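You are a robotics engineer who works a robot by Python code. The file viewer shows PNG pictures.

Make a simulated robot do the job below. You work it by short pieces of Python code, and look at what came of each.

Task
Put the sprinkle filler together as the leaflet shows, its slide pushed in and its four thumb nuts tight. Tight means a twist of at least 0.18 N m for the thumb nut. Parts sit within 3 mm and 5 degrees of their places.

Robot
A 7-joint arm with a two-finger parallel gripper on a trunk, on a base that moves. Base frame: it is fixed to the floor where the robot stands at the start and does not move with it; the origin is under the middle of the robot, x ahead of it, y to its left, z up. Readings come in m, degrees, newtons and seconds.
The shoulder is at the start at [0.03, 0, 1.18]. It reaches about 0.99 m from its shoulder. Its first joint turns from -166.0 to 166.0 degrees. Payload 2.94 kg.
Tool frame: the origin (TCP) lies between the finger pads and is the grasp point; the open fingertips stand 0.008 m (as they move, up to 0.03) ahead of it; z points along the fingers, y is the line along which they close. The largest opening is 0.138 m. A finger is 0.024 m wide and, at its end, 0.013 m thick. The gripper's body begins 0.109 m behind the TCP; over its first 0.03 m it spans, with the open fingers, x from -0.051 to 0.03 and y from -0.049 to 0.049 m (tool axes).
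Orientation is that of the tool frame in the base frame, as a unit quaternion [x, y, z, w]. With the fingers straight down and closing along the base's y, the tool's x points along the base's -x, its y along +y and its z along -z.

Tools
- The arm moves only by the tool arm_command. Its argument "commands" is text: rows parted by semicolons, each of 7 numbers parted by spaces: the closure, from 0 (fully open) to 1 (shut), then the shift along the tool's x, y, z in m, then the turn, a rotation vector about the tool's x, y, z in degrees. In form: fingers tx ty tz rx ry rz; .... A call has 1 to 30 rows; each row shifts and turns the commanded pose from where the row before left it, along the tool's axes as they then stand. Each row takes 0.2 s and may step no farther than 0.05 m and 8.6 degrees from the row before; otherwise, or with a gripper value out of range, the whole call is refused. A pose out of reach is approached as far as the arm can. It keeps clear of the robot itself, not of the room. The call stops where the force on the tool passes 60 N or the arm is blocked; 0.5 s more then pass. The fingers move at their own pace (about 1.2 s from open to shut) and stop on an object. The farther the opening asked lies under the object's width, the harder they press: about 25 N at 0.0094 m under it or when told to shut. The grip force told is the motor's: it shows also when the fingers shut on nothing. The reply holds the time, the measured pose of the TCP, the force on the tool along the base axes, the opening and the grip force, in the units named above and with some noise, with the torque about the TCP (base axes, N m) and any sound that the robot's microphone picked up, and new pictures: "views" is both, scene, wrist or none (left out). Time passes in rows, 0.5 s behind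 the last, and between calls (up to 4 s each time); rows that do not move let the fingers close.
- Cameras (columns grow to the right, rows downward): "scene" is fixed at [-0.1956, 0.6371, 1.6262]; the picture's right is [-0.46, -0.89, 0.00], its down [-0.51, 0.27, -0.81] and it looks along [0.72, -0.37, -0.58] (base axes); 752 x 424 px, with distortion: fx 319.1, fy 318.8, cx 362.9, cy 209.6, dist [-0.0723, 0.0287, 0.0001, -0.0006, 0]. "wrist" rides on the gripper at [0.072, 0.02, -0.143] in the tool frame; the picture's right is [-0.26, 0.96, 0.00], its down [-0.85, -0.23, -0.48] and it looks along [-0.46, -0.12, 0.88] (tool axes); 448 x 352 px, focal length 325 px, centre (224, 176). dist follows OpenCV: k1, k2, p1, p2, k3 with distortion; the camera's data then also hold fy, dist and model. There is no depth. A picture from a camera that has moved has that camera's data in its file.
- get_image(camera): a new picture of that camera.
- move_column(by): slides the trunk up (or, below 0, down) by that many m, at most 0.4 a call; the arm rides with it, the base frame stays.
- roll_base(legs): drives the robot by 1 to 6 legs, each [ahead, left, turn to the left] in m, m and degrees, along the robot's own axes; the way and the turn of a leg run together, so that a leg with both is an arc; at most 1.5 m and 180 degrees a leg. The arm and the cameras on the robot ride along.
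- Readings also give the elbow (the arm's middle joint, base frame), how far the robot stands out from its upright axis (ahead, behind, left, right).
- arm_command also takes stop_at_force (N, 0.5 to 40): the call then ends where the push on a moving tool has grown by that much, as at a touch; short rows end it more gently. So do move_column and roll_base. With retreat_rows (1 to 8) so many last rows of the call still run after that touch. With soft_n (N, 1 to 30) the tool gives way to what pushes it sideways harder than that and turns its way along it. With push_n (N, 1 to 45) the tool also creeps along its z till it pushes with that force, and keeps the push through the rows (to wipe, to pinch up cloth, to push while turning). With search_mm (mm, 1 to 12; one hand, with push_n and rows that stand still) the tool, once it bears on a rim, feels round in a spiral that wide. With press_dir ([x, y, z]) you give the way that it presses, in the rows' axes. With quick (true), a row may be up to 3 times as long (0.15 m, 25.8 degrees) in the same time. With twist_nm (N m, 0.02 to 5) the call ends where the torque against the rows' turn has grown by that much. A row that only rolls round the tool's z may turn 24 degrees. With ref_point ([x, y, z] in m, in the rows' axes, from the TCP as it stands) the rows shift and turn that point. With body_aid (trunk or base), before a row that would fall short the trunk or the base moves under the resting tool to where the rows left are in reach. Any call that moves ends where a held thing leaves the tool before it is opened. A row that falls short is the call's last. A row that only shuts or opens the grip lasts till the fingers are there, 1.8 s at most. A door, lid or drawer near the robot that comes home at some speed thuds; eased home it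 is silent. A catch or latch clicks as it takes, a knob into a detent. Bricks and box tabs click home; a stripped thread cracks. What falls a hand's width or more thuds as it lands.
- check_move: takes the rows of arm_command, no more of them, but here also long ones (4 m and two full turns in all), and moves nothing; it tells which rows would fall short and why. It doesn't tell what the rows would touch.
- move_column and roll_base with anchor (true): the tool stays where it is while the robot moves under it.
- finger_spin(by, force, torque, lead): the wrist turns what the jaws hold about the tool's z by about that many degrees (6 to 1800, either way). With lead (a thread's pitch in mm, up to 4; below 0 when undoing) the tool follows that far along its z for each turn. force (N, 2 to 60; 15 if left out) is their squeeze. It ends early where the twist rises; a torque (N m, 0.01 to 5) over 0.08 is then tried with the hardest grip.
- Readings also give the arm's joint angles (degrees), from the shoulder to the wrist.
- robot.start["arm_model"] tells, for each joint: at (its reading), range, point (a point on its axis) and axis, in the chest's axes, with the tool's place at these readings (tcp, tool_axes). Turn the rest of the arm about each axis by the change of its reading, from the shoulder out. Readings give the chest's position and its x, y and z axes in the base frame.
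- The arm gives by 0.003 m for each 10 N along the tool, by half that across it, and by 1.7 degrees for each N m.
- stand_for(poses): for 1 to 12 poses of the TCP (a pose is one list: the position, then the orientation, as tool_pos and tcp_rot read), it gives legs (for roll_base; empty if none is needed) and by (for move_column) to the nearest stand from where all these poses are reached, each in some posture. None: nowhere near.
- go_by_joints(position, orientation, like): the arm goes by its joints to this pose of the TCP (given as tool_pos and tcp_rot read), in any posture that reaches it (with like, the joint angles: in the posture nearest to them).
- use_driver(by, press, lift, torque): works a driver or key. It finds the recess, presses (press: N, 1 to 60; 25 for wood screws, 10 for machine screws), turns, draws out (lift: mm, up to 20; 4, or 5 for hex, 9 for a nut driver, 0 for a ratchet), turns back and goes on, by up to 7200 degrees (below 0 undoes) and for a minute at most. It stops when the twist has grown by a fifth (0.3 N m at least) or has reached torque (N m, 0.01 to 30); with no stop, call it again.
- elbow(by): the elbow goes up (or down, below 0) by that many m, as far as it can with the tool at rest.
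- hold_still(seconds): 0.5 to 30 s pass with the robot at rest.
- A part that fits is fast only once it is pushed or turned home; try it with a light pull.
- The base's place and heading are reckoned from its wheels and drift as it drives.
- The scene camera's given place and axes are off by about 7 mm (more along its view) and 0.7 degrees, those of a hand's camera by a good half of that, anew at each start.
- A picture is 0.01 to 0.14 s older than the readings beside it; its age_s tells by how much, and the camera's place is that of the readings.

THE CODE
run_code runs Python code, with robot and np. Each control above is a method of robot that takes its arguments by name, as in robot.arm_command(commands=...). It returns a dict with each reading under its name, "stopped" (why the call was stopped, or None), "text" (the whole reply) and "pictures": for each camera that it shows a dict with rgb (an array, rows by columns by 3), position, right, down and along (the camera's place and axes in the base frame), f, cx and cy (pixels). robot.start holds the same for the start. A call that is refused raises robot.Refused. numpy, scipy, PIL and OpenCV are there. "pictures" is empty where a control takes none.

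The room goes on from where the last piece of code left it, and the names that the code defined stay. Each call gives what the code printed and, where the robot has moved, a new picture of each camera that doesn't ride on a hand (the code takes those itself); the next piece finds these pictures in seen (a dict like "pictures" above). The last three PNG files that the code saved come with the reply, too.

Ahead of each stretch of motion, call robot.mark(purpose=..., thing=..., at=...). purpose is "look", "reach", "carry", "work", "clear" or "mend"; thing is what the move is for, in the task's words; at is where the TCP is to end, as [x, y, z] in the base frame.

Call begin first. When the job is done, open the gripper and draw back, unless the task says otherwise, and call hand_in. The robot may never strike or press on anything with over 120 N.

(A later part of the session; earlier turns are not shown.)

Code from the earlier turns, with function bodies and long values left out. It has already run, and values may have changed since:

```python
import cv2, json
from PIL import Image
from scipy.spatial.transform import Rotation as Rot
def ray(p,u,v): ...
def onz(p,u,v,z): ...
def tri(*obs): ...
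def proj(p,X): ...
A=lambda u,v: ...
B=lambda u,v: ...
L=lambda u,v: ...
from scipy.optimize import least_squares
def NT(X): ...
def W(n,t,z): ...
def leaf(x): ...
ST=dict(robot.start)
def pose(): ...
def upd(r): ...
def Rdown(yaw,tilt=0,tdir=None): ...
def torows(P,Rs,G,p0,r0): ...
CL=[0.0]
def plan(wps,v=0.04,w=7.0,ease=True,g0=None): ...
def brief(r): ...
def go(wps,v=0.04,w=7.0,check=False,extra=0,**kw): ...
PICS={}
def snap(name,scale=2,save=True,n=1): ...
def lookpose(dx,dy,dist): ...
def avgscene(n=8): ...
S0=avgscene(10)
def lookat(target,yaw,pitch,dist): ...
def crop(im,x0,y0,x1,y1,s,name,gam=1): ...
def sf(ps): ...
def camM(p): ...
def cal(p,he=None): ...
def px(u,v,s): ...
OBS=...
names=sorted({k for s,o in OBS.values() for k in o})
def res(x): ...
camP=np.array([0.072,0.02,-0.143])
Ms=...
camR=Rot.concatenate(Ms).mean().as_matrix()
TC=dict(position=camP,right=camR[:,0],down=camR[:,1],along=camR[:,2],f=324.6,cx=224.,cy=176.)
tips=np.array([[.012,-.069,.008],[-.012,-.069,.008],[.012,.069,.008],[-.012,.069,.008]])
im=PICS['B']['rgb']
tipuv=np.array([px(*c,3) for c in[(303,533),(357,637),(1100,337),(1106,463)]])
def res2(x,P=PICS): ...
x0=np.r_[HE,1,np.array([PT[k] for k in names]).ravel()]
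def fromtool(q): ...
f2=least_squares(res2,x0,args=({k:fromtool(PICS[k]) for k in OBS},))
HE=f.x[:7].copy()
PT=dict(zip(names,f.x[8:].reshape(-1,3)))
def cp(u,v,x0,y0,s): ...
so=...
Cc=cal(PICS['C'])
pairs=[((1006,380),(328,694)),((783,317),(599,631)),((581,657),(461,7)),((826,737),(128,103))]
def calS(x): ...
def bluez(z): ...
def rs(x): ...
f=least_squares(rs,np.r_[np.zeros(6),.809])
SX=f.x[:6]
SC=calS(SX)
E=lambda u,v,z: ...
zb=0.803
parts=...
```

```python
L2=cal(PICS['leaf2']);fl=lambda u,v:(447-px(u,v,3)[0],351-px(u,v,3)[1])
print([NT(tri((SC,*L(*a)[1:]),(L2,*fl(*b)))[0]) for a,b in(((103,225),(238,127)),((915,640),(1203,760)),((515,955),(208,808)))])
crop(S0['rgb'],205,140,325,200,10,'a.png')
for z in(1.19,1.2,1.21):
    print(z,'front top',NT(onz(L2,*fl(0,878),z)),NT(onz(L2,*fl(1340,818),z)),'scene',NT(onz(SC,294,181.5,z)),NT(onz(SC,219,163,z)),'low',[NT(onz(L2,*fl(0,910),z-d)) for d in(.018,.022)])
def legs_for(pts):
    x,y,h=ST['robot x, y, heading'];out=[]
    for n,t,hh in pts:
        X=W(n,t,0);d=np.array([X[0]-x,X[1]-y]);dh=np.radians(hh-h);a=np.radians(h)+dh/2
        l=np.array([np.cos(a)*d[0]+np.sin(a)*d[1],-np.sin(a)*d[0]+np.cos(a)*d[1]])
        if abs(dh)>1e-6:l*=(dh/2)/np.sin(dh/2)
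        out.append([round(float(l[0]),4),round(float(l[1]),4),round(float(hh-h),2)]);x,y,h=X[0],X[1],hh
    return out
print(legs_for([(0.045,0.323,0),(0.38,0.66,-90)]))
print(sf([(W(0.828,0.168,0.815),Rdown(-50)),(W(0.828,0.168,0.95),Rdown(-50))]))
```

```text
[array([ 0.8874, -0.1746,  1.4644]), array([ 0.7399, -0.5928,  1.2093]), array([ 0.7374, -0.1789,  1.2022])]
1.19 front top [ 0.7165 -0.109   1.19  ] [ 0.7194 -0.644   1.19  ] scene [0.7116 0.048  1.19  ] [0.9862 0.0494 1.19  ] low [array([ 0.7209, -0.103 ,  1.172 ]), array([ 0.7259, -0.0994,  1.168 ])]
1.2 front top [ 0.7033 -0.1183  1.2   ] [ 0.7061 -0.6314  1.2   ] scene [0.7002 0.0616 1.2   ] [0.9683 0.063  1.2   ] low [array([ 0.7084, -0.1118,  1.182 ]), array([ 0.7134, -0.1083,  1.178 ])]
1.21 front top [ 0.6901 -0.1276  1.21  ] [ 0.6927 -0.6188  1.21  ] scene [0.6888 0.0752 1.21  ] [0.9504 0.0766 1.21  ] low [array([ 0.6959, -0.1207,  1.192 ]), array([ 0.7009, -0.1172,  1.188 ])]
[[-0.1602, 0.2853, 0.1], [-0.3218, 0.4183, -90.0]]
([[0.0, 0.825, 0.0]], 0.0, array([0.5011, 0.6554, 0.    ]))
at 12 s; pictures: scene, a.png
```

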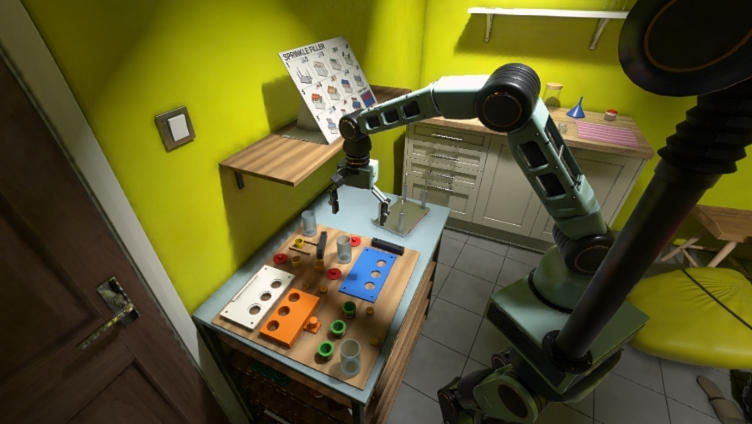

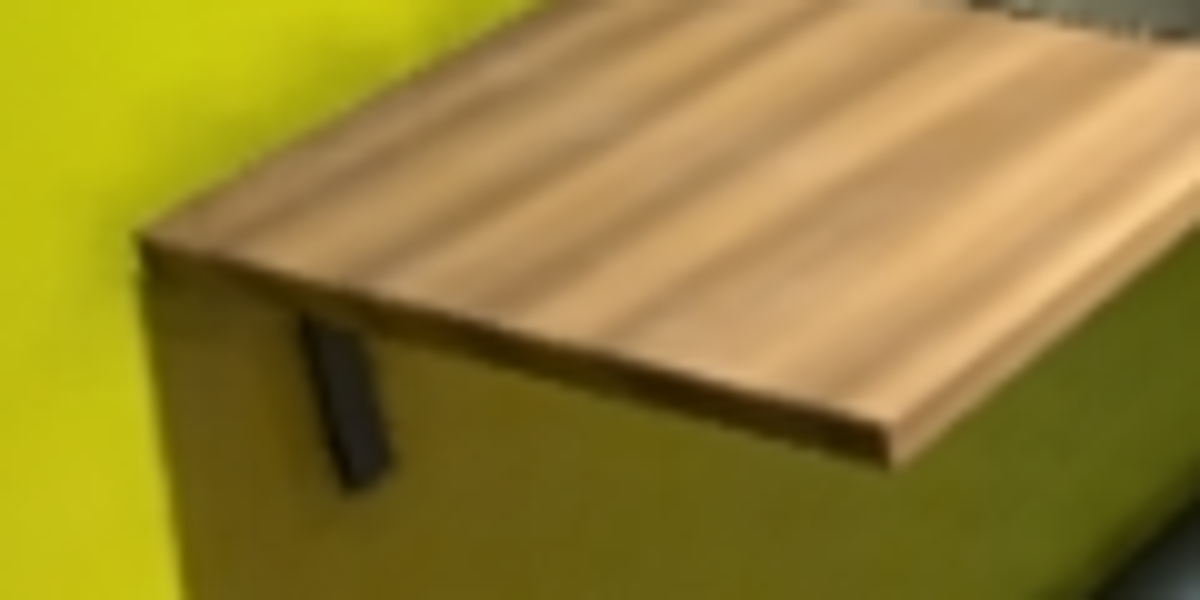

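```python
robot.mark(purpose='reach',thing='white plate',at=W(0.828,0.168,0.82).tolist())
lg=legs_for([(0.04,0.36,0),(0.15,0.575,-20),(0.36,0.665,-45)]);print(lg)
r=upd(robot.roll_base(legs=lg));brief(r);print(r['robot x, y, heading'],NT(np.array([*r['robot x, y, heading'][:2],0])))
q=snap('D',3,n=4)
```

```text
[[-0.1867, 0.3116, 0.1], [-0.0842, 0.2277, -20.0], [-0.0124, 0.23, -25.0]]
pos [0.4368 0.6428 1.0688] NT [0.7374 0.2453 1.0688] F [-0.8, 0.0, 0.0] M [0.03, -0.05, -0.01] open 0.138 gf 0.1 J [-51.8, 33.4, -24.3, 85.6, 14.6, 64.1, 74.7] stopped None t 20.1
[-0.1279, 0.7495, -44.1] [0.3536 0.6731 0.    ]
at 20 s; pictures: scene, D.png
```

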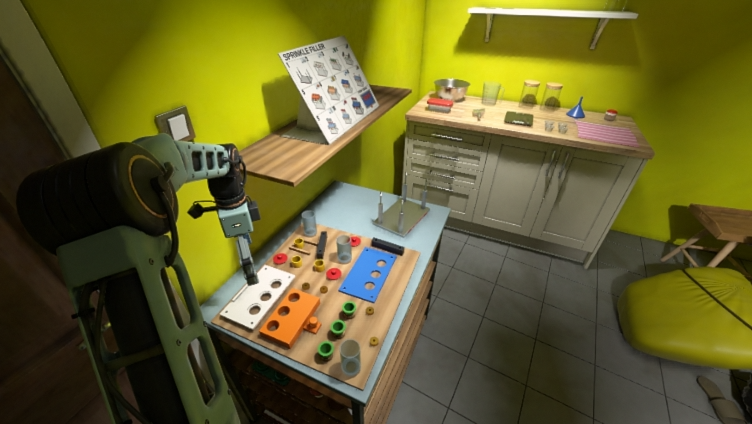

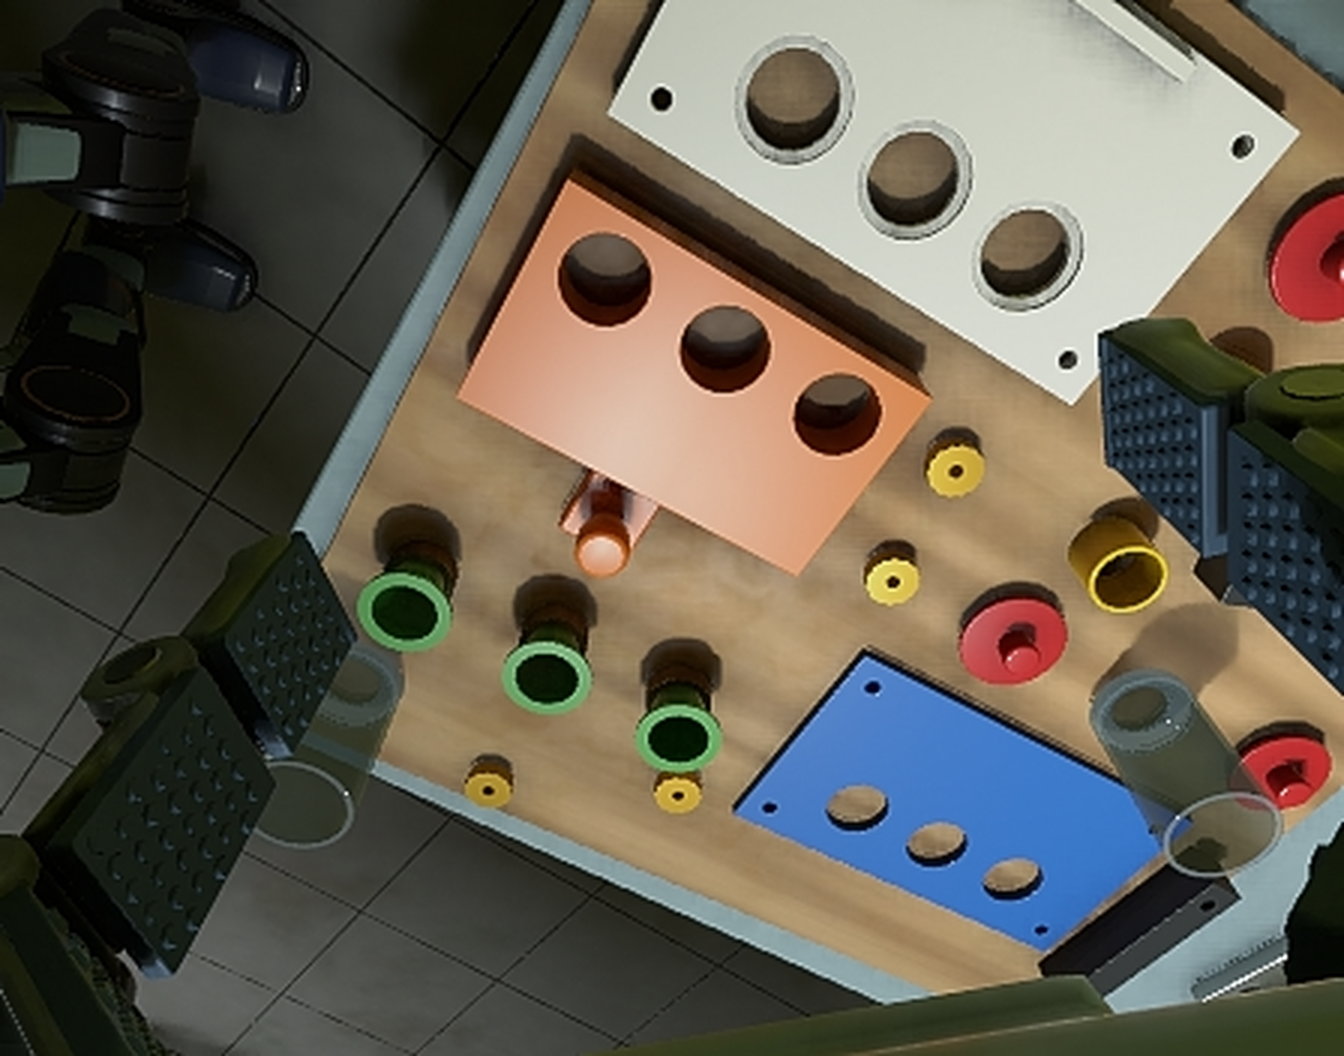

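```python
def pose():
    q=robot.get_image(camera='wrist')['pictures']['wrist'];R=camM(q)@camR.T
    return np.array(q['position'])-R@camP,Rot.from_matrix(R)
def P3(name,u,v,z,s=3): return onz(cal(PICS[name]),*px(u,v,s),z)
def yawof(d): return np.degrees(np.arctan2(d[1],d[0]))
for z in(.809,.812,.815):
    h=[P3('D',*c,z) for c in[(661,98),(1067,359),(1242,146)]];c=[P3('D',*c,z) for c in[(609,114),(1072,404),(1299,131)]]
    print(z,np.linalg.norm(h[1]-h[0]),np.linalg.norm(h[2]-h[1]),np.linalg.norm(c[1]-c[0]),np.linalg.norm(c[2]-c[1]),yawof(h[1]-h[0]),yawof(h[2]-h[1]),NT((h[0]+h[2])/2),NT((c[0]+c[2])/2))
print([NT(P3('D',*c,.810)) for c in[(873,687),(769,807),(1041,930)]],[NT(x) for x in bluez(.81)])
print(pose()[0],ST['tool_pos'])
```

```text
0.809 0.20257068393457786 0.10019526303059745 0.23272999542416978 0.1298960703039028 -49.484252612025806 40.36429854140544 [0.8244 0.1785 0.809 ] [0.8244 0.1783 0.809 ]
0.812 0.20106421179991818 0.09945013363255863 0.23099923534479325 0.1289300627527913 -49.484252612025806 40.36429854140546 [0.8242 0.1794 0.812 ] [0.8242 0.1791 0.812 ]
0.815 0.19955773966525853 0.09870500423451979 0.22926847526541672 0.1279640552016798 -49.48425261202579 40.36429854140549 [0.824  0.1802 0.815 ] [0.8241 0.18   0.815 ]
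[array([0.5966, 0.0323, 0.81  ]), array([0.4993, 0.0272, 0.81  ]), array([ 0.5099, -0.1702,  0.81  ])] [array([ 0.5023, -0.1685,  0.81  ]), array([ 0.5989, -0.1646,  0.81  ]), array([0.5902, 0.0297, 0.81  ]), array([0.4941, 0.0265, 0.81  ])]
[0.4373 0.6437 1.0695] [0.4368, 0.6428, 1.0688]
at 20 s; pictures: none, as the robot has not moved
```

```python
h=[P3('D',*c,.824) for c in[(661,98),(1067,359),(1242,146)]];wc=(h[0]+h[2])/2;print(wc,NT(wc))
Pg=np.r_[wc[:2],0.905]
go([(Pg,Rdown(-49.55),0)],check=True)
go([(Pg+[0,0,.06],Rdown(-58),0),(Pg,Rdown(-49.55),0)])
q=snap('E',3,n=4);print(pose()[0])
```

```text
[0.5431 0.6453 0.824 ] [0.8234 0.1828 0.824 ]
8 every row is in reach
pos [0.5434 0.6452 0.9046] NT [0.8236 0.1825 0.9046] F [0.6, 0.1, 0.1] M [-0.01, -0.02, 0.01] open 0.138 gf 0.1 J [-42.1, 61.3, -10.9, 60.0, 10.9, 59.6, 36.8] stopped None t 22.2
  > joints allow a turn about the tool's z of: [150.0, -230.0]
[0.5434 0.6452 0.9046]
at 22 s; pictures: scene, E.png
```

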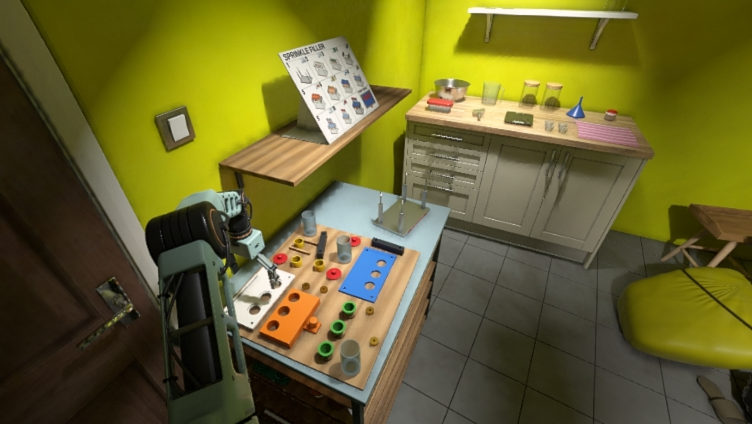

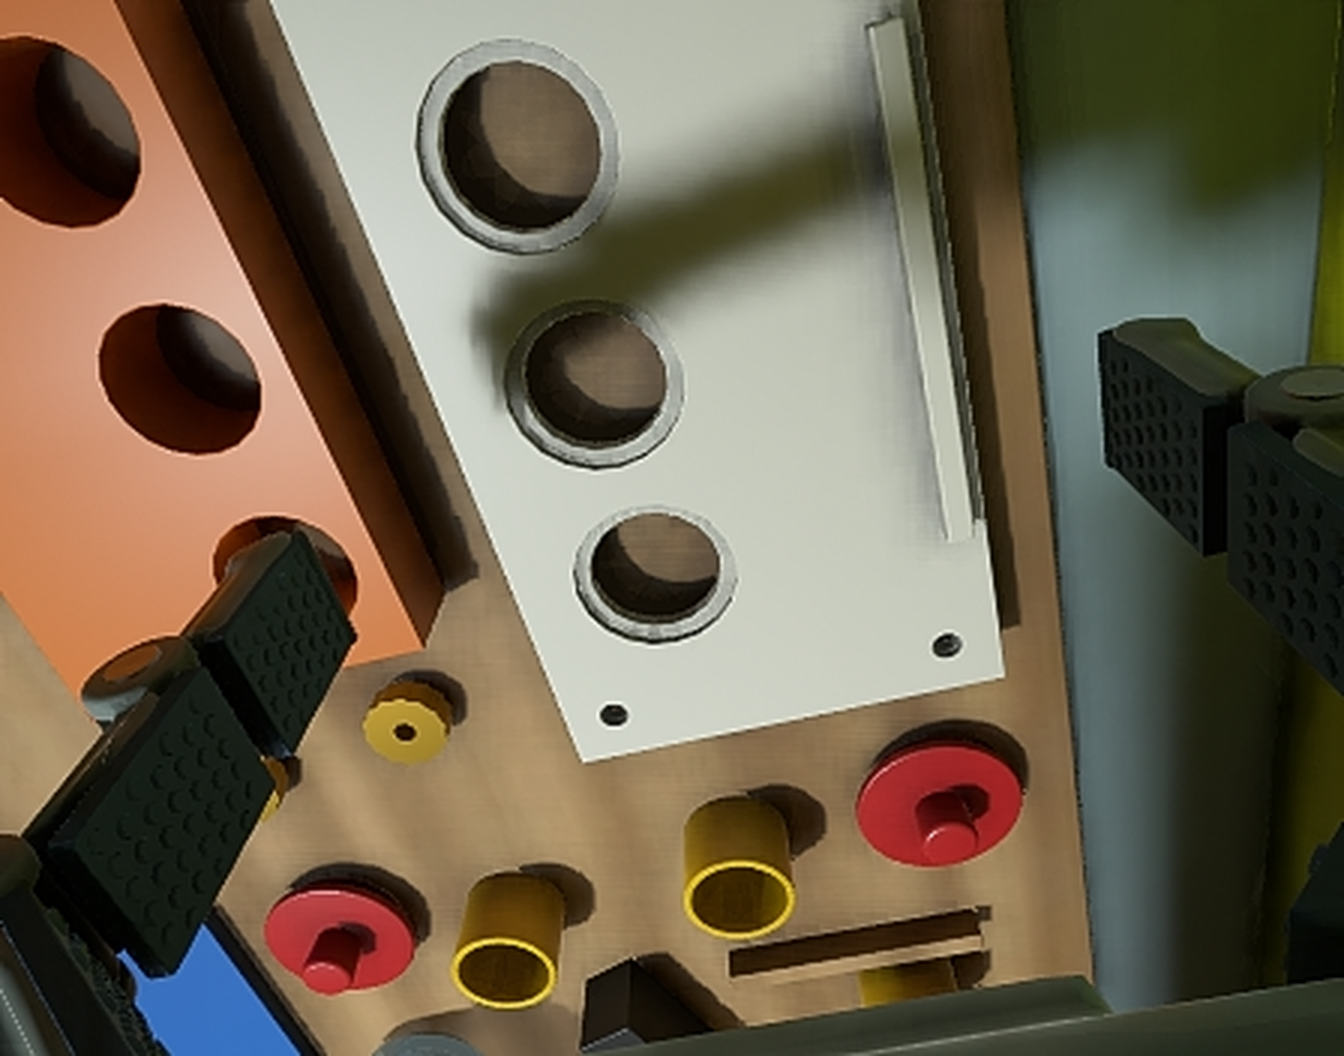

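```python
from scipy.ndimage import map_coordinates, gaussian_filter
def circ(c,r,n=40,a0=0,a1=360,M=None):
    a=np.radians(np.linspace(a0,a1,n));d=np.stack([r*np.cos(a),r*np.sin(a),0*a],1)
    return np.array(c)+(d if M is None else d@M.T)
def seg(a,b,n=30): return np.linspace(a,b,n)
def edgefit(views,fn,x0,wins=(4,2.5,1.5,1.2),prior=None,thr=4,masks=None,sig=0.6,verbose=True):
    """views: list of calibrated pictures; fn(x,i)-> list of polylines for view i"""
    x=np.array(x0,float);ims=[gaussian_filter(v['rgb'].astype(float),(sig,sig,0)) for v in views]
    for w in wins:
        T=[]
        for i,v in enumerate(views):
            cs=fn(x,i);U=[proj(v,c) for c in cs];tg=np.concatenate([np.gradient(u,axis=0) for u in U]);U=np.concatenate(U)
            nr=np.stack([-tg[:,1],tg[:,0]],1);nr/=np.linalg.norm(nr,axis=1)[:,None]+1e-12
            s=np.arange(-w-.5,w+.51,.25);Q=U[:,None]+nr[:,None]*s[None,:,None]
            pr=np.stack([map_coordinates(ims[i][...,k],[Q[...,1],Q[...,0]],order=3 if False else 1,mode='nearest') for k in range(3)],-1)
            g=np.linalg.norm(pr[:,4:]-pr[:,:-4],axis=2);sm=s[2:-2]
            j=g.argmax(1);gm=g.max(1)
            wt=np.clip(g-0.7*gm[:,None],0,None)*(abs(sm[None]-sm[j][:,None])<=1.0);off=(wt*sm).sum(1)/(wt.sum(1)+1e-9)
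            H,Wd=v['rgb'].shape[:2]
            ok=(gm>thr)&(j>0)&(j<len(sm)-1)&(U[:,0]>2)&(U[:,0]<Wd-3)&(U[:,1]>2)&(U[:,1]<H-3)
            m=v.get('mask')
            if m is not None: ok&=~m[np.clip(U[:,1].round().astype(int),0,H-1),np.clip(U[:,0].round().astype(int),0,Wd-1)]
            T.append((U+nr*off[:,None],nr,ok))
        def rs(x):
            o=[((proj(v,np.concatenate(fn(x,i)))-T[i][0])*T[i][1]).sum(1)[T[i][2]] for i,v in enumerate(views)]
            if prior is not None:o.append((x-np.array(x0))/np.array(prior)*.3)
            return np.concatenate(o)
        f=least_squares(rs,x,loss='soft_l1',f_scale=.3,x_scale=1e-3);x=f.x
    if verbose:print('fit',x,'n',[int(t[2].sum()) for t in T],'med',round(float(np.median(abs(f.fun))),2))
    return x
def overlay(v,cs,name,box=None,s=3,gam=1,pts=None):
    x0,y0,x1,y1=box or (0,0,v['rgb'].shape[1],v['rgb'].shape[0])
    c=v['rgb'][y0:y1,x0:x1]
    if gam!=1:c=(255*(c/255.)**gam).astype(np.uint8)
    im=np.array(Image.fromarray(np.ascontiguousarray(c)).resize(((x1-x0)*s,(y1-y0)*s),Image.BICUBIC))
    for cv in cs:
        for u in proj(v,cv):
            u=(u-[x0,y0]+.5)*s-.5
            if np.all(np.abs(u)<1e4):cv2.circle(im,(int(u[0]*8),int(u[1]*8)),8,(255,0,255),-1,cv2.LINE_AA,3)
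    Image.fromarray(im).save(name)
MOPEN=np.zeros((352,448),np.uint8)
for poly in([(0,820),(70,680),(180,625),(240,535),(310,520),(368,640),(180,990),(230,1056),(0,1056)],[(1090,325),(1190,308),(1260,360),(1344,355),(1344,1056),(540,1056),(1090,965),(1280,970),(1280,880),(1320,700),(1095,475)]):
    cv2.fillPoly(MOPEN,[np.round(np.array(poly)/3).astype(np.int32)],1)
MOPEN=MOPEN.astype(bool)
def V(name,mask=None):
    v=cal(PICS[name]);v['mask']=mask if mask is not None else (MOPEN if PICS[name].get('open',.138)>.136 else None);return v
def frame(c,yawdeg):
    M=Rot.from_euler('z',yawdeg,degrees=True).as_matrix();c=np.array(c)
    return lambda a,b,h=0:c+M@np.array([a,b,h])   # a: toward the back, b: to the left
def whitem(x,i=0):
    F=frame(x[:3],x[3]*1000);hw,hl,ha,pit,R=x[4:9];o=[]
    o+=[seg(F(-hw,-hl+.005),F(-hw,hl-.005),60),seg(F(-hw+.005,-hl),F(hw-.005,-hl)),seg(F(hw,-hl+.003),F(hw,-.07),15),seg(F(-hw+.005,hl),F(hw-.005,hl))]
    o+=[circ(F(a*x[9],b*x[10]),x[11],16) for a in(-1,1) for b in(-1,1)]
    o+=[circ(F(ha,k*pit),R) for k in(-1,0,1)]
    return o
xw=edgefit([V('D'),V('E')],whitem,[*wc,.04045,.0625,.112,-.028,.052,.022,.048,.0975,.0037])
overlay(V('E'),whitem(xw),'a.png');print(NT(xw[:3]))
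```

```text
fit [ 0.5428  0.6456  0.827   0.0405  0.0624  0.112  -0.0263  0.0538  0.0196  0.0481  0.097   0.0039] n [241, 217] med 0.19
[0.8233 0.1832 0.827 ]
at 22 s; pictures: a.png
```

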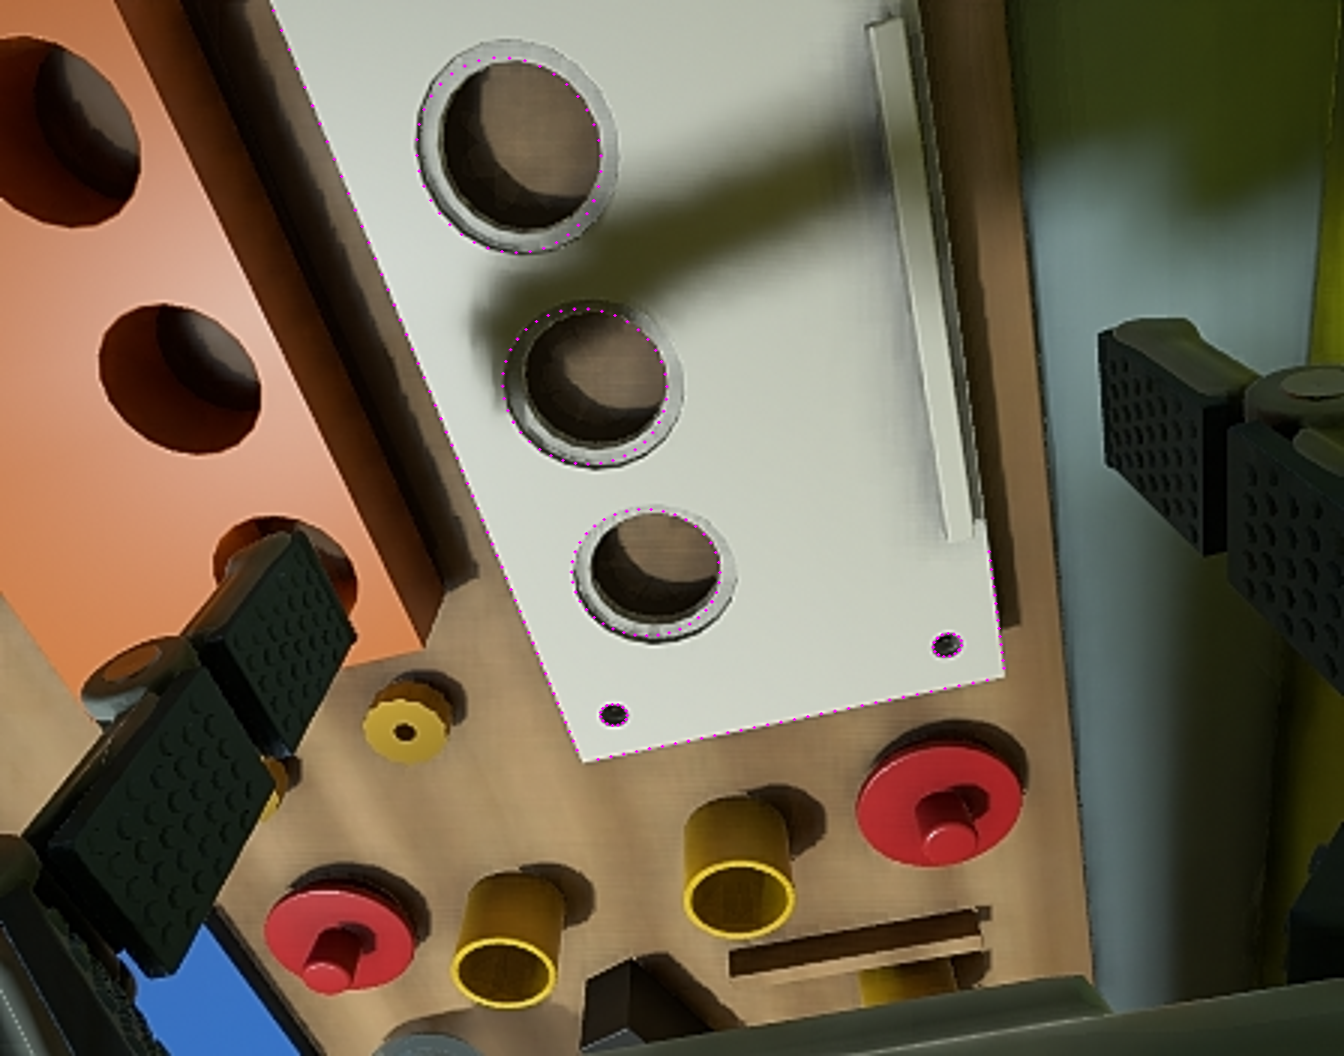

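```python
def whitem2(x,i=0):
    o=whitem(x)[:-3];F=frame(x[:3],x[3]*1000)
    return o+[circ(F(x[6],k*x[7]),x[8]) for k in(-1,0,1)]+[circ(F(x[6],k*x[7],-x[13]),x[12]) for k in(-1,0,1)]
x0=np.r_[xw,.017,.003];x0[6:9]=[-.0245,.0535,.0212]
xw=edgefit([V('D'),V('E')],whitem2,x0,wins=(2,1.5,1.2,1.2))
Mw=Rot.from_euler('z',xw[3]*1000,degrees=True)
D,Ev=V('D'),V('E')
X,e=tri((D,*px(1184,82,3)),(Ev,*px(948,543,3)));print('rib',Mw.inv().apply(X-xw[:3]),e)
for c in[(868,25),(902,17),(948,543),(972,538)]:print(Mw.inv().apply(P3('E',*c,X[2])-xw[:3]))
for n,a,b in[('slideBR',(932,398),(423,650)),('nut1',(955,470),(405,732)),('y3',(1127,577),(504,973)),('lid2knob',(1021,657),(324,975)),('slide hole mid',(725,348),(180,378))]:
    X,e=tri((D,*px(*a,3)),(Ev,*px(*b,3)));print(n,NT(X),e)
overlay(V('E'),whitem2(xw),'a.png',box=(130,0,350,260),s=5)
crop(D['rgb'],100,40,400,290,4,'b.png',.8)
```

```text
fit [ 0.5427  0.6456  0.8272  0.0405  0.0623  0.1119 -0.0241  0.0548  0.0216  0.048   0.097   0.0039  0.0174  0.0033] n [384, 366] med 0.19
rib [ 0.0502 -0.0561  0.0136] [0.0001, 0.0001]
[0.0498 0.0601 0.0136]
[0.0561 0.0598 0.0136]
[ 0.0501 -0.0561  0.0136]
[ 0.0559 -0.0562  0.0136]
slideBR [0.7387 0.1237 0.8373] [0.0004, 0.0004]
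nut1 [0.716  0.0854 0.8209] [0.0004, 0.0004]
y3 [ 0.7225 -0.0055  0.8378] [0.0002, 0.0002]
lid2knob [0.662  0.0014 0.8348] [0.0003, 0.0003]
slide hole mid [0.7083 0.2062 0.8351] [0.0001, 0.0001]
at 22 s; pictures: a.png, b.png
```

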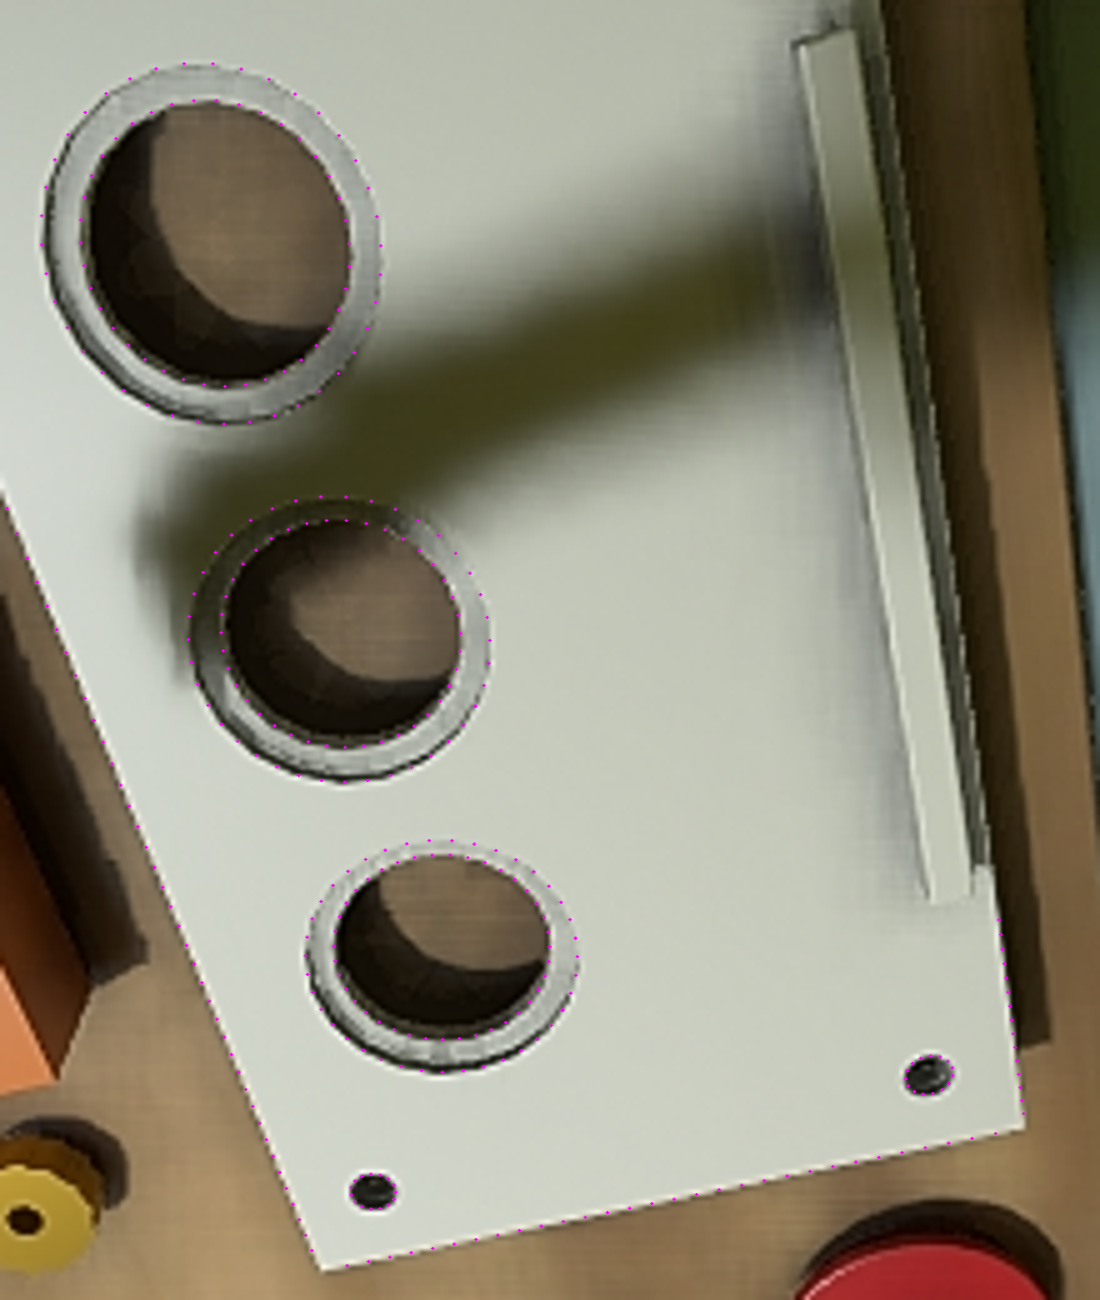

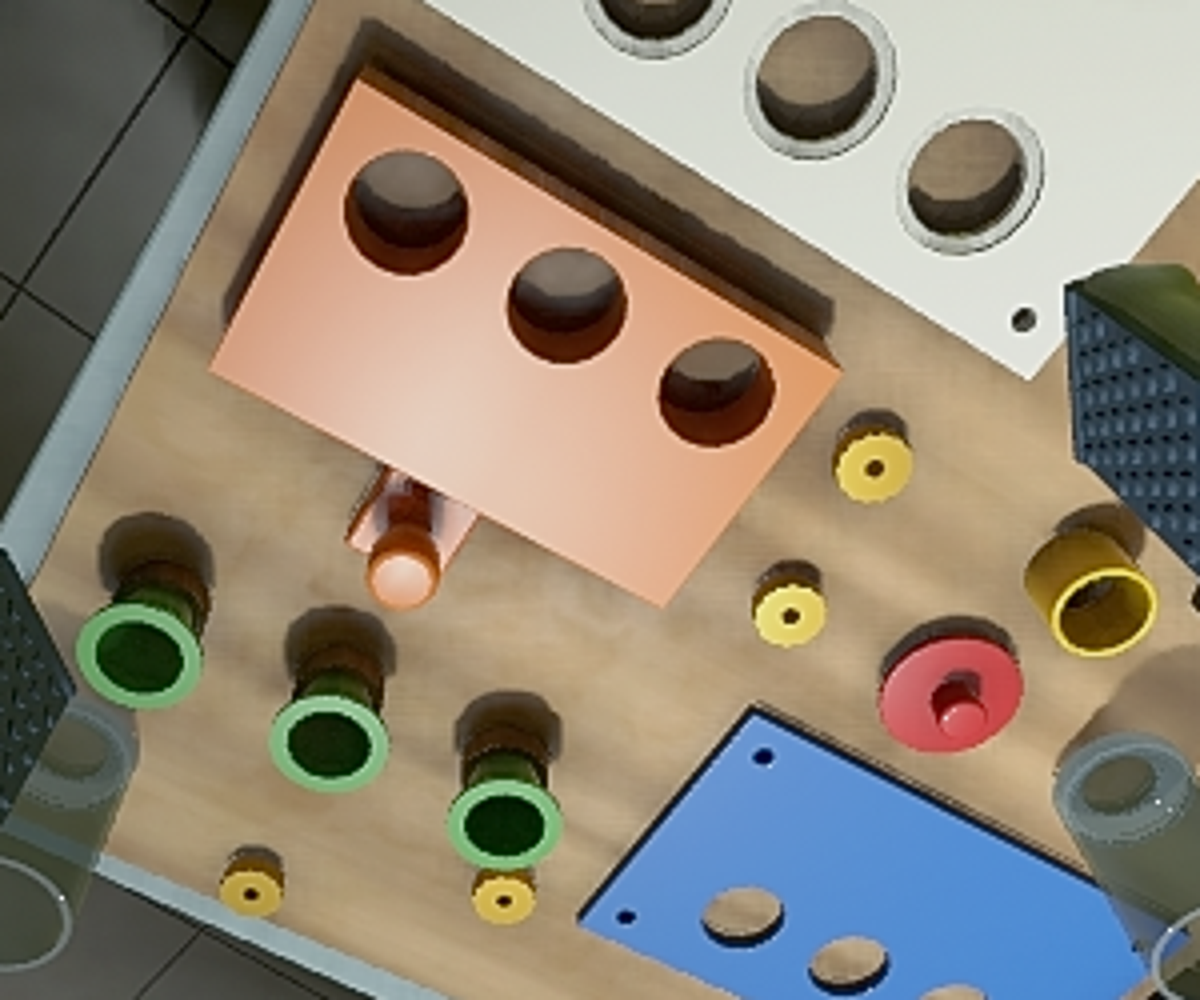

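```python
Pg=np.r_[xw[:2],0.825];Rg=Rdown(xw[3]*1000-90)
robot.mark(purpose='reach',thing='white plate',at=Pg.tolist())
go([(Pg,Rg,0)],v=0.025)
def grip(c,n=1,**kw):
    r=upd(robot.arm_command(commands=';'.join(['%.4f 0 0 0 0 0 0'%c]*n),**kw));CL[0]=c;brief(r);return r
p_,r_=pose();print(p_-Pg,np.degrees((r_*Rg.inv()).as_rotvec()))
grip(1)
q=snap('F',3,n=4);p_,r_=pose();print(p_-Pg,np.degrees((r_*Rg.inv()).as_rotvec()))
```

```text
pos [0.5432 0.646  0.8251] NT [0.8239 0.1833 0.8251] F [0.2, 0.6, 0.0] M [0.01, -0.01, -0.01] open 0.138 gf 0.0 J [-41.6, 69.1, -10.0, 58.0, 11.4, 53.5, 37.0] stopped None t 23.5
  > joints allow a turn about the tool's z of: [150.0, -240.0]
[0.0005 0.0004 0.0001] [-0.1825 -0.0275 -0.173 ]
pos [0.5427 0.6458 0.8253] NT [0.8234 0.1834 0.8253] F [-0.1, -0.5, -0.3] M [-0.03, 0.06, -0.01] open 0.1242 gf 24.4 J [-41.6, 69.1, -10.0, 58.2, 11.4, 53.5, 36.9] stopped None t 25.0
  > mean force: [-0.24, 0.16, -0.01]
  > joints allow a turn about the tool's z of: [150.0, -240.0]
[-0.      0.0002  0.0003] [-0.2107 -0.0289 -0.1622]
at 25 s; pictures: scene, F.png
```

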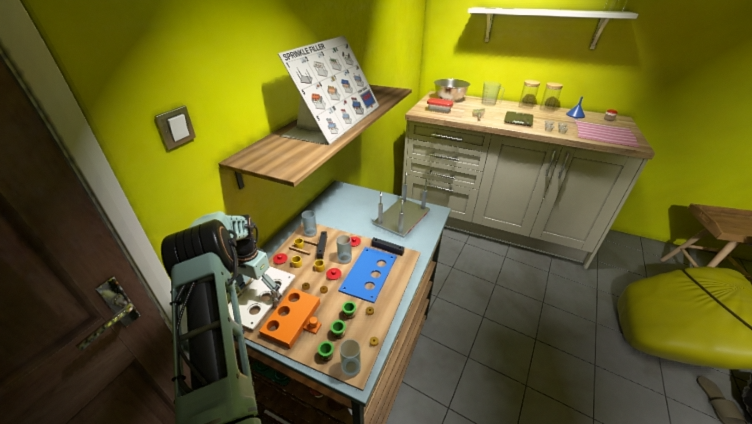

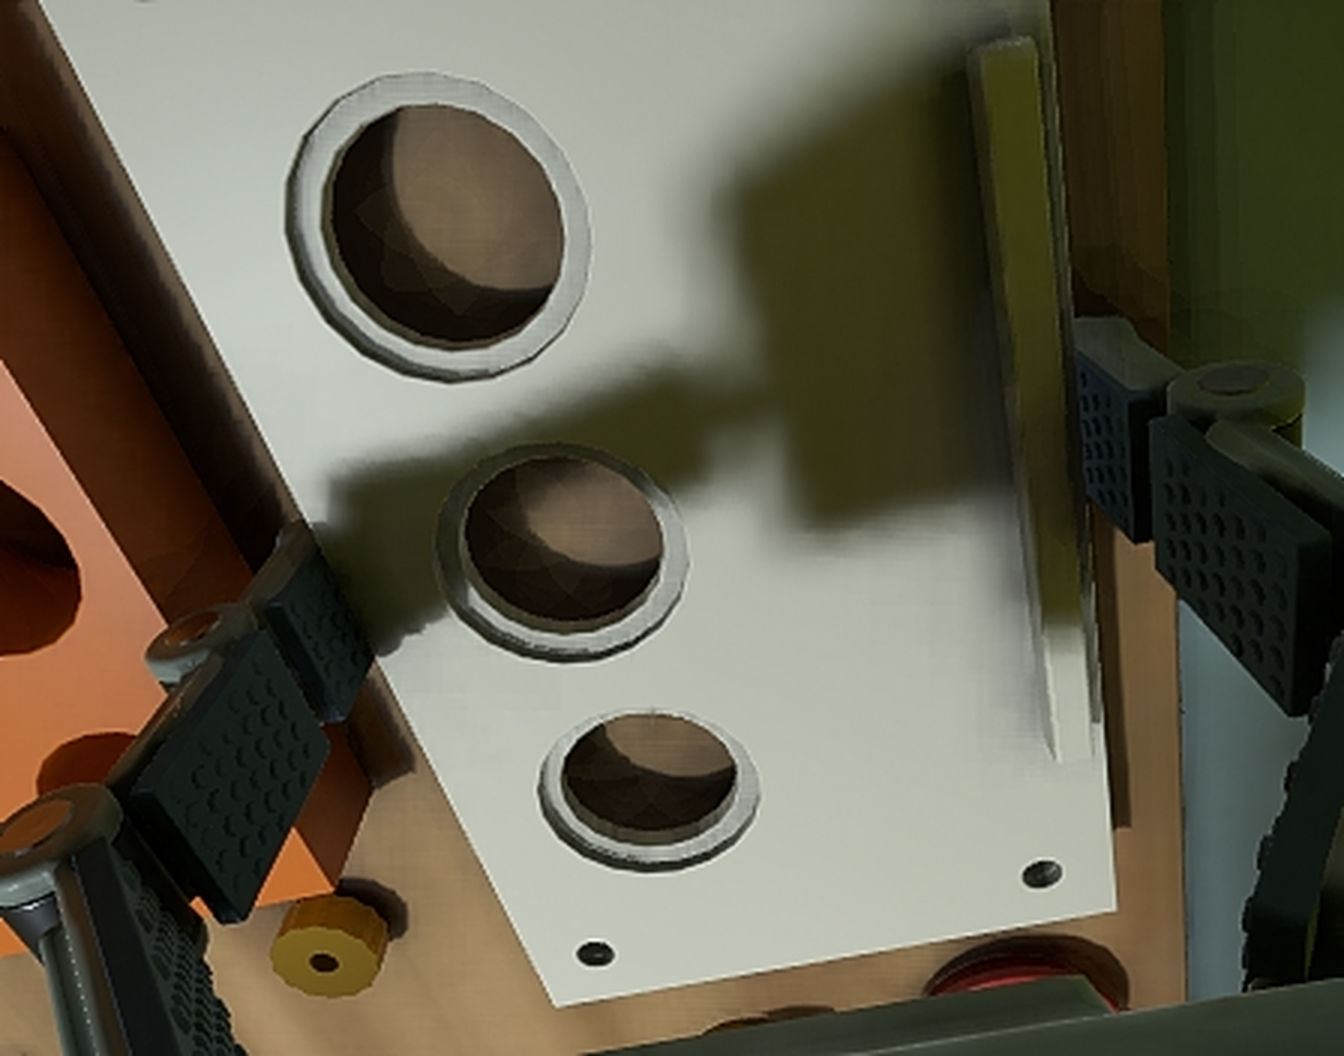

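```python
robot.mark(purpose='carry',thing='white plate',at=[0.701,0.0,0.91])
Pc=W(0.60,0.27,1.02)
go([(Pg+[0,0,.06],Rg,1),(W(0.74,0.22,0.98),Rdown(-72),1),(Pc,Rdown(-107),1)],v=0.035,w=6)
q=snap('G',3,n=4)
```

```text
pos [0.3137 0.5782 1.0184] NT [0.6004 0.2688 1.0184] F [0.3, 0.4, -1.9] M [-0.04, -0.01, -0.03] open 0.1242 gf 24.4 J [-48.1, 23.3, -28.9, 112.0, 14.8, 48.5, 74.3] stopped None t 28.1
  > joints allow a turn about the tool's z of: [140.0, -310.0]
at 28 s; pictures: scene, G.png
```

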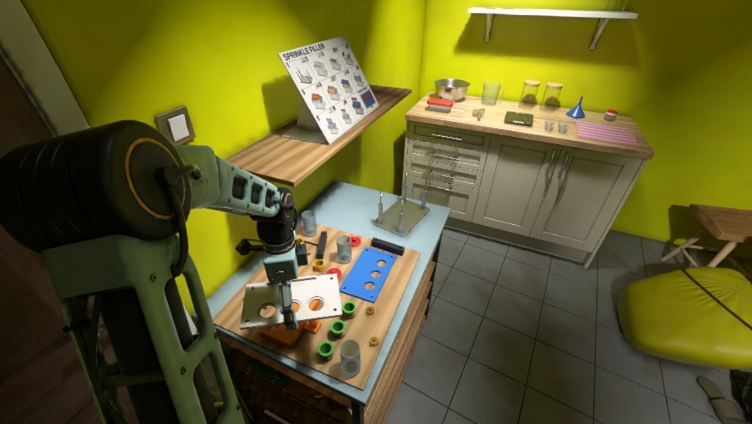

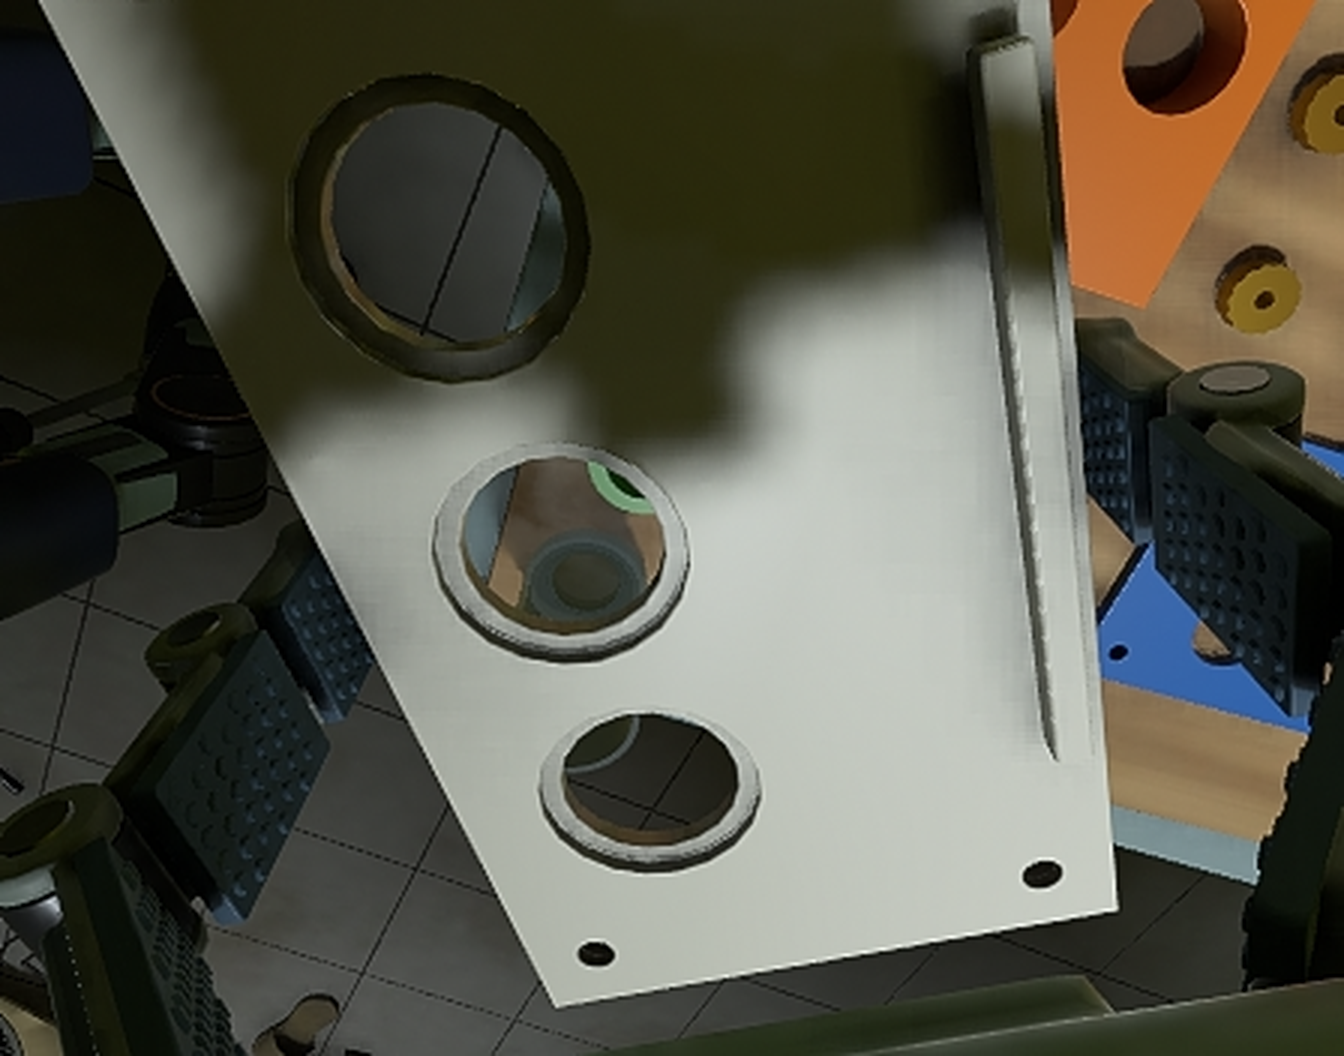

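```python
lg=legs_for([(0.15,0.58,-20),(0.04,0.36,0),(0.065,-0.10,0)]);print(lg)
r=upd(robot.roll_base(legs=lg));brief(r);print(r['robot x, y, heading'],NT(np.array([*r['robot x, y, heading'][:2],0])))
q=snap('H',3,n=4)
```

```text
[[0.0157, -0.2253, 24.1], [0.0879, -0.2311, 20.0], [0.2993, -0.3502, 0.0]]
pos [0.542  0.1249 1.018 ] NT [ 0.5064 -0.23    1.018 ] F [0.1, -0.4, -1.4] M [-0.04, 0.05, -0.01] open 0.1242 gf 24.8 J [-48.0, 23.4, -28.8, 111.9, 14.9, 48.4, 74.1] stopped None t 36.2
[0.1055, -0.0425, -1.7] [ 0.058  -0.0978  0.    ]
at 36 s; pictures: scene, H.png
```

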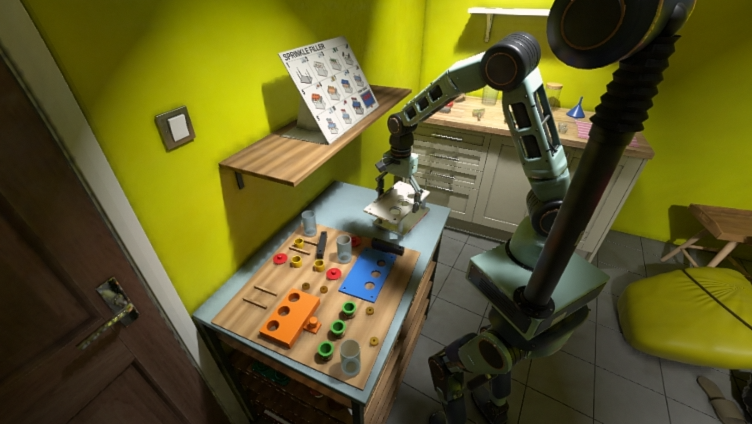

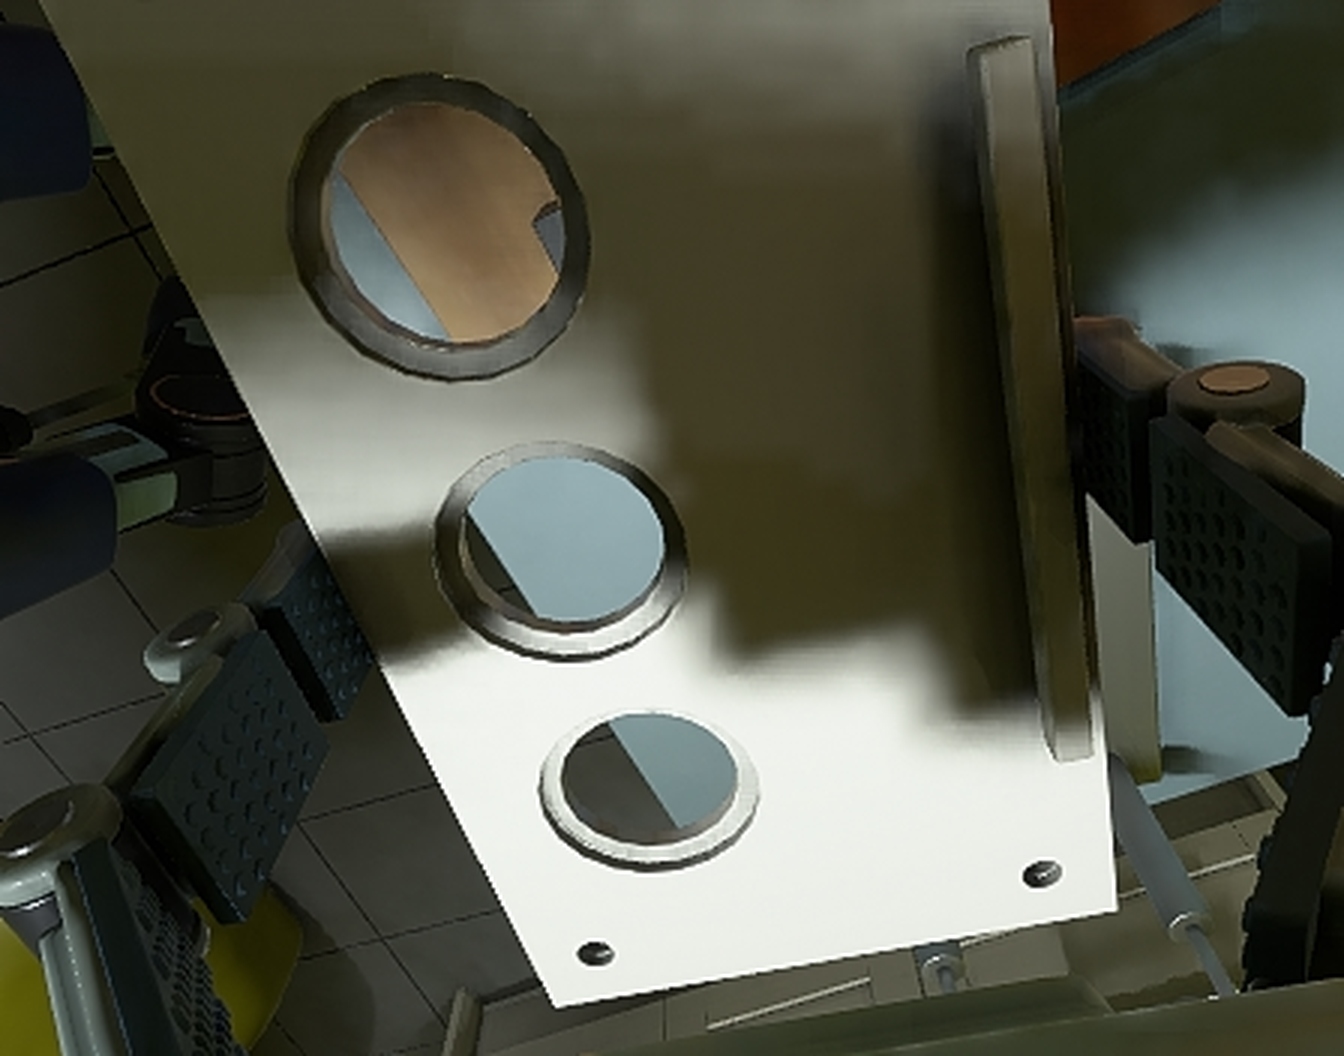

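```python
for k,c in(('sFR',(940,965)),('sBR',(1190,925))):print(k,P3('H',*c,.9005),PT[k])
print(P3('H',1160,780,.811))
def toolview(name,mask=None):
    v=cal(dict(TC,rgb=PICS[name]['rgb']));v['mask']=mask;return v
TD=Rot.from_quat([0,1,0,0]).as_matrix()
def inhand(x,base_yaw=90):
    # x: position in tool frame, small rotvec (mrad scale as rad); part frame a,b,h
    return Rot.from_rotvec(x[3:6]).as_matrix()@TD.T@Rot.from_euler('z',base_yaw,degrees=True).as_matrix(),np.array(x[:3])
wl=xw.copy();wl[:4]=0
def whiteh(x,i=0):
    M,c=inhand(x);return [c+q@M.T for q in whitem2(wl)]
mk=np.zeros((352,448),bool);mk[325:,190:]=True;mk[170:222,95:130]=True
for n in'FGH':
    xh=edgefit([toolview(n,mk)],whiteh,[0,0,-.002,0,0,0],wins=(4,2,1.5,1.2));print(xh[:3]*1000,np.degrees(xh[3:]))
overlay(toolview('H'),whiteh(xh),'a.png')
```

```text
sFR [ 0.6923 -0.1179  0.9005] [ 0.7022 -0.1084  0.9   ]
sBR [ 0.7808 -0.0768  0.9005] [ 0.7885 -0.0654  0.9002]
[ 0.8111 -0.0798  0.811 ]
fit [-0.0003 -0.0003 -0.0016 -0.0009  0.0015 -0.0018] n [342] med 0.14
[-0.3044 -0.3373 -1.5626] [-0.0524  0.0886 -0.1049]
fit [-0.0003 -0.0002 -0.0017 -0.0001  0.0024 -0.0017] n [330] med 0.19
[-0.2573 -0.1769 -1.7447] [-0.0042  0.1385 -0.0959]
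fit [-0.0001 -0.0003 -0.0016 -0.0007  0.0008 -0.002 ] n [330] med 0.17
[-0.1189 -0.3068 -1.621 ] [-0.0398  0.0435 -0.1161]
at 36 s; pictures: a.png
```

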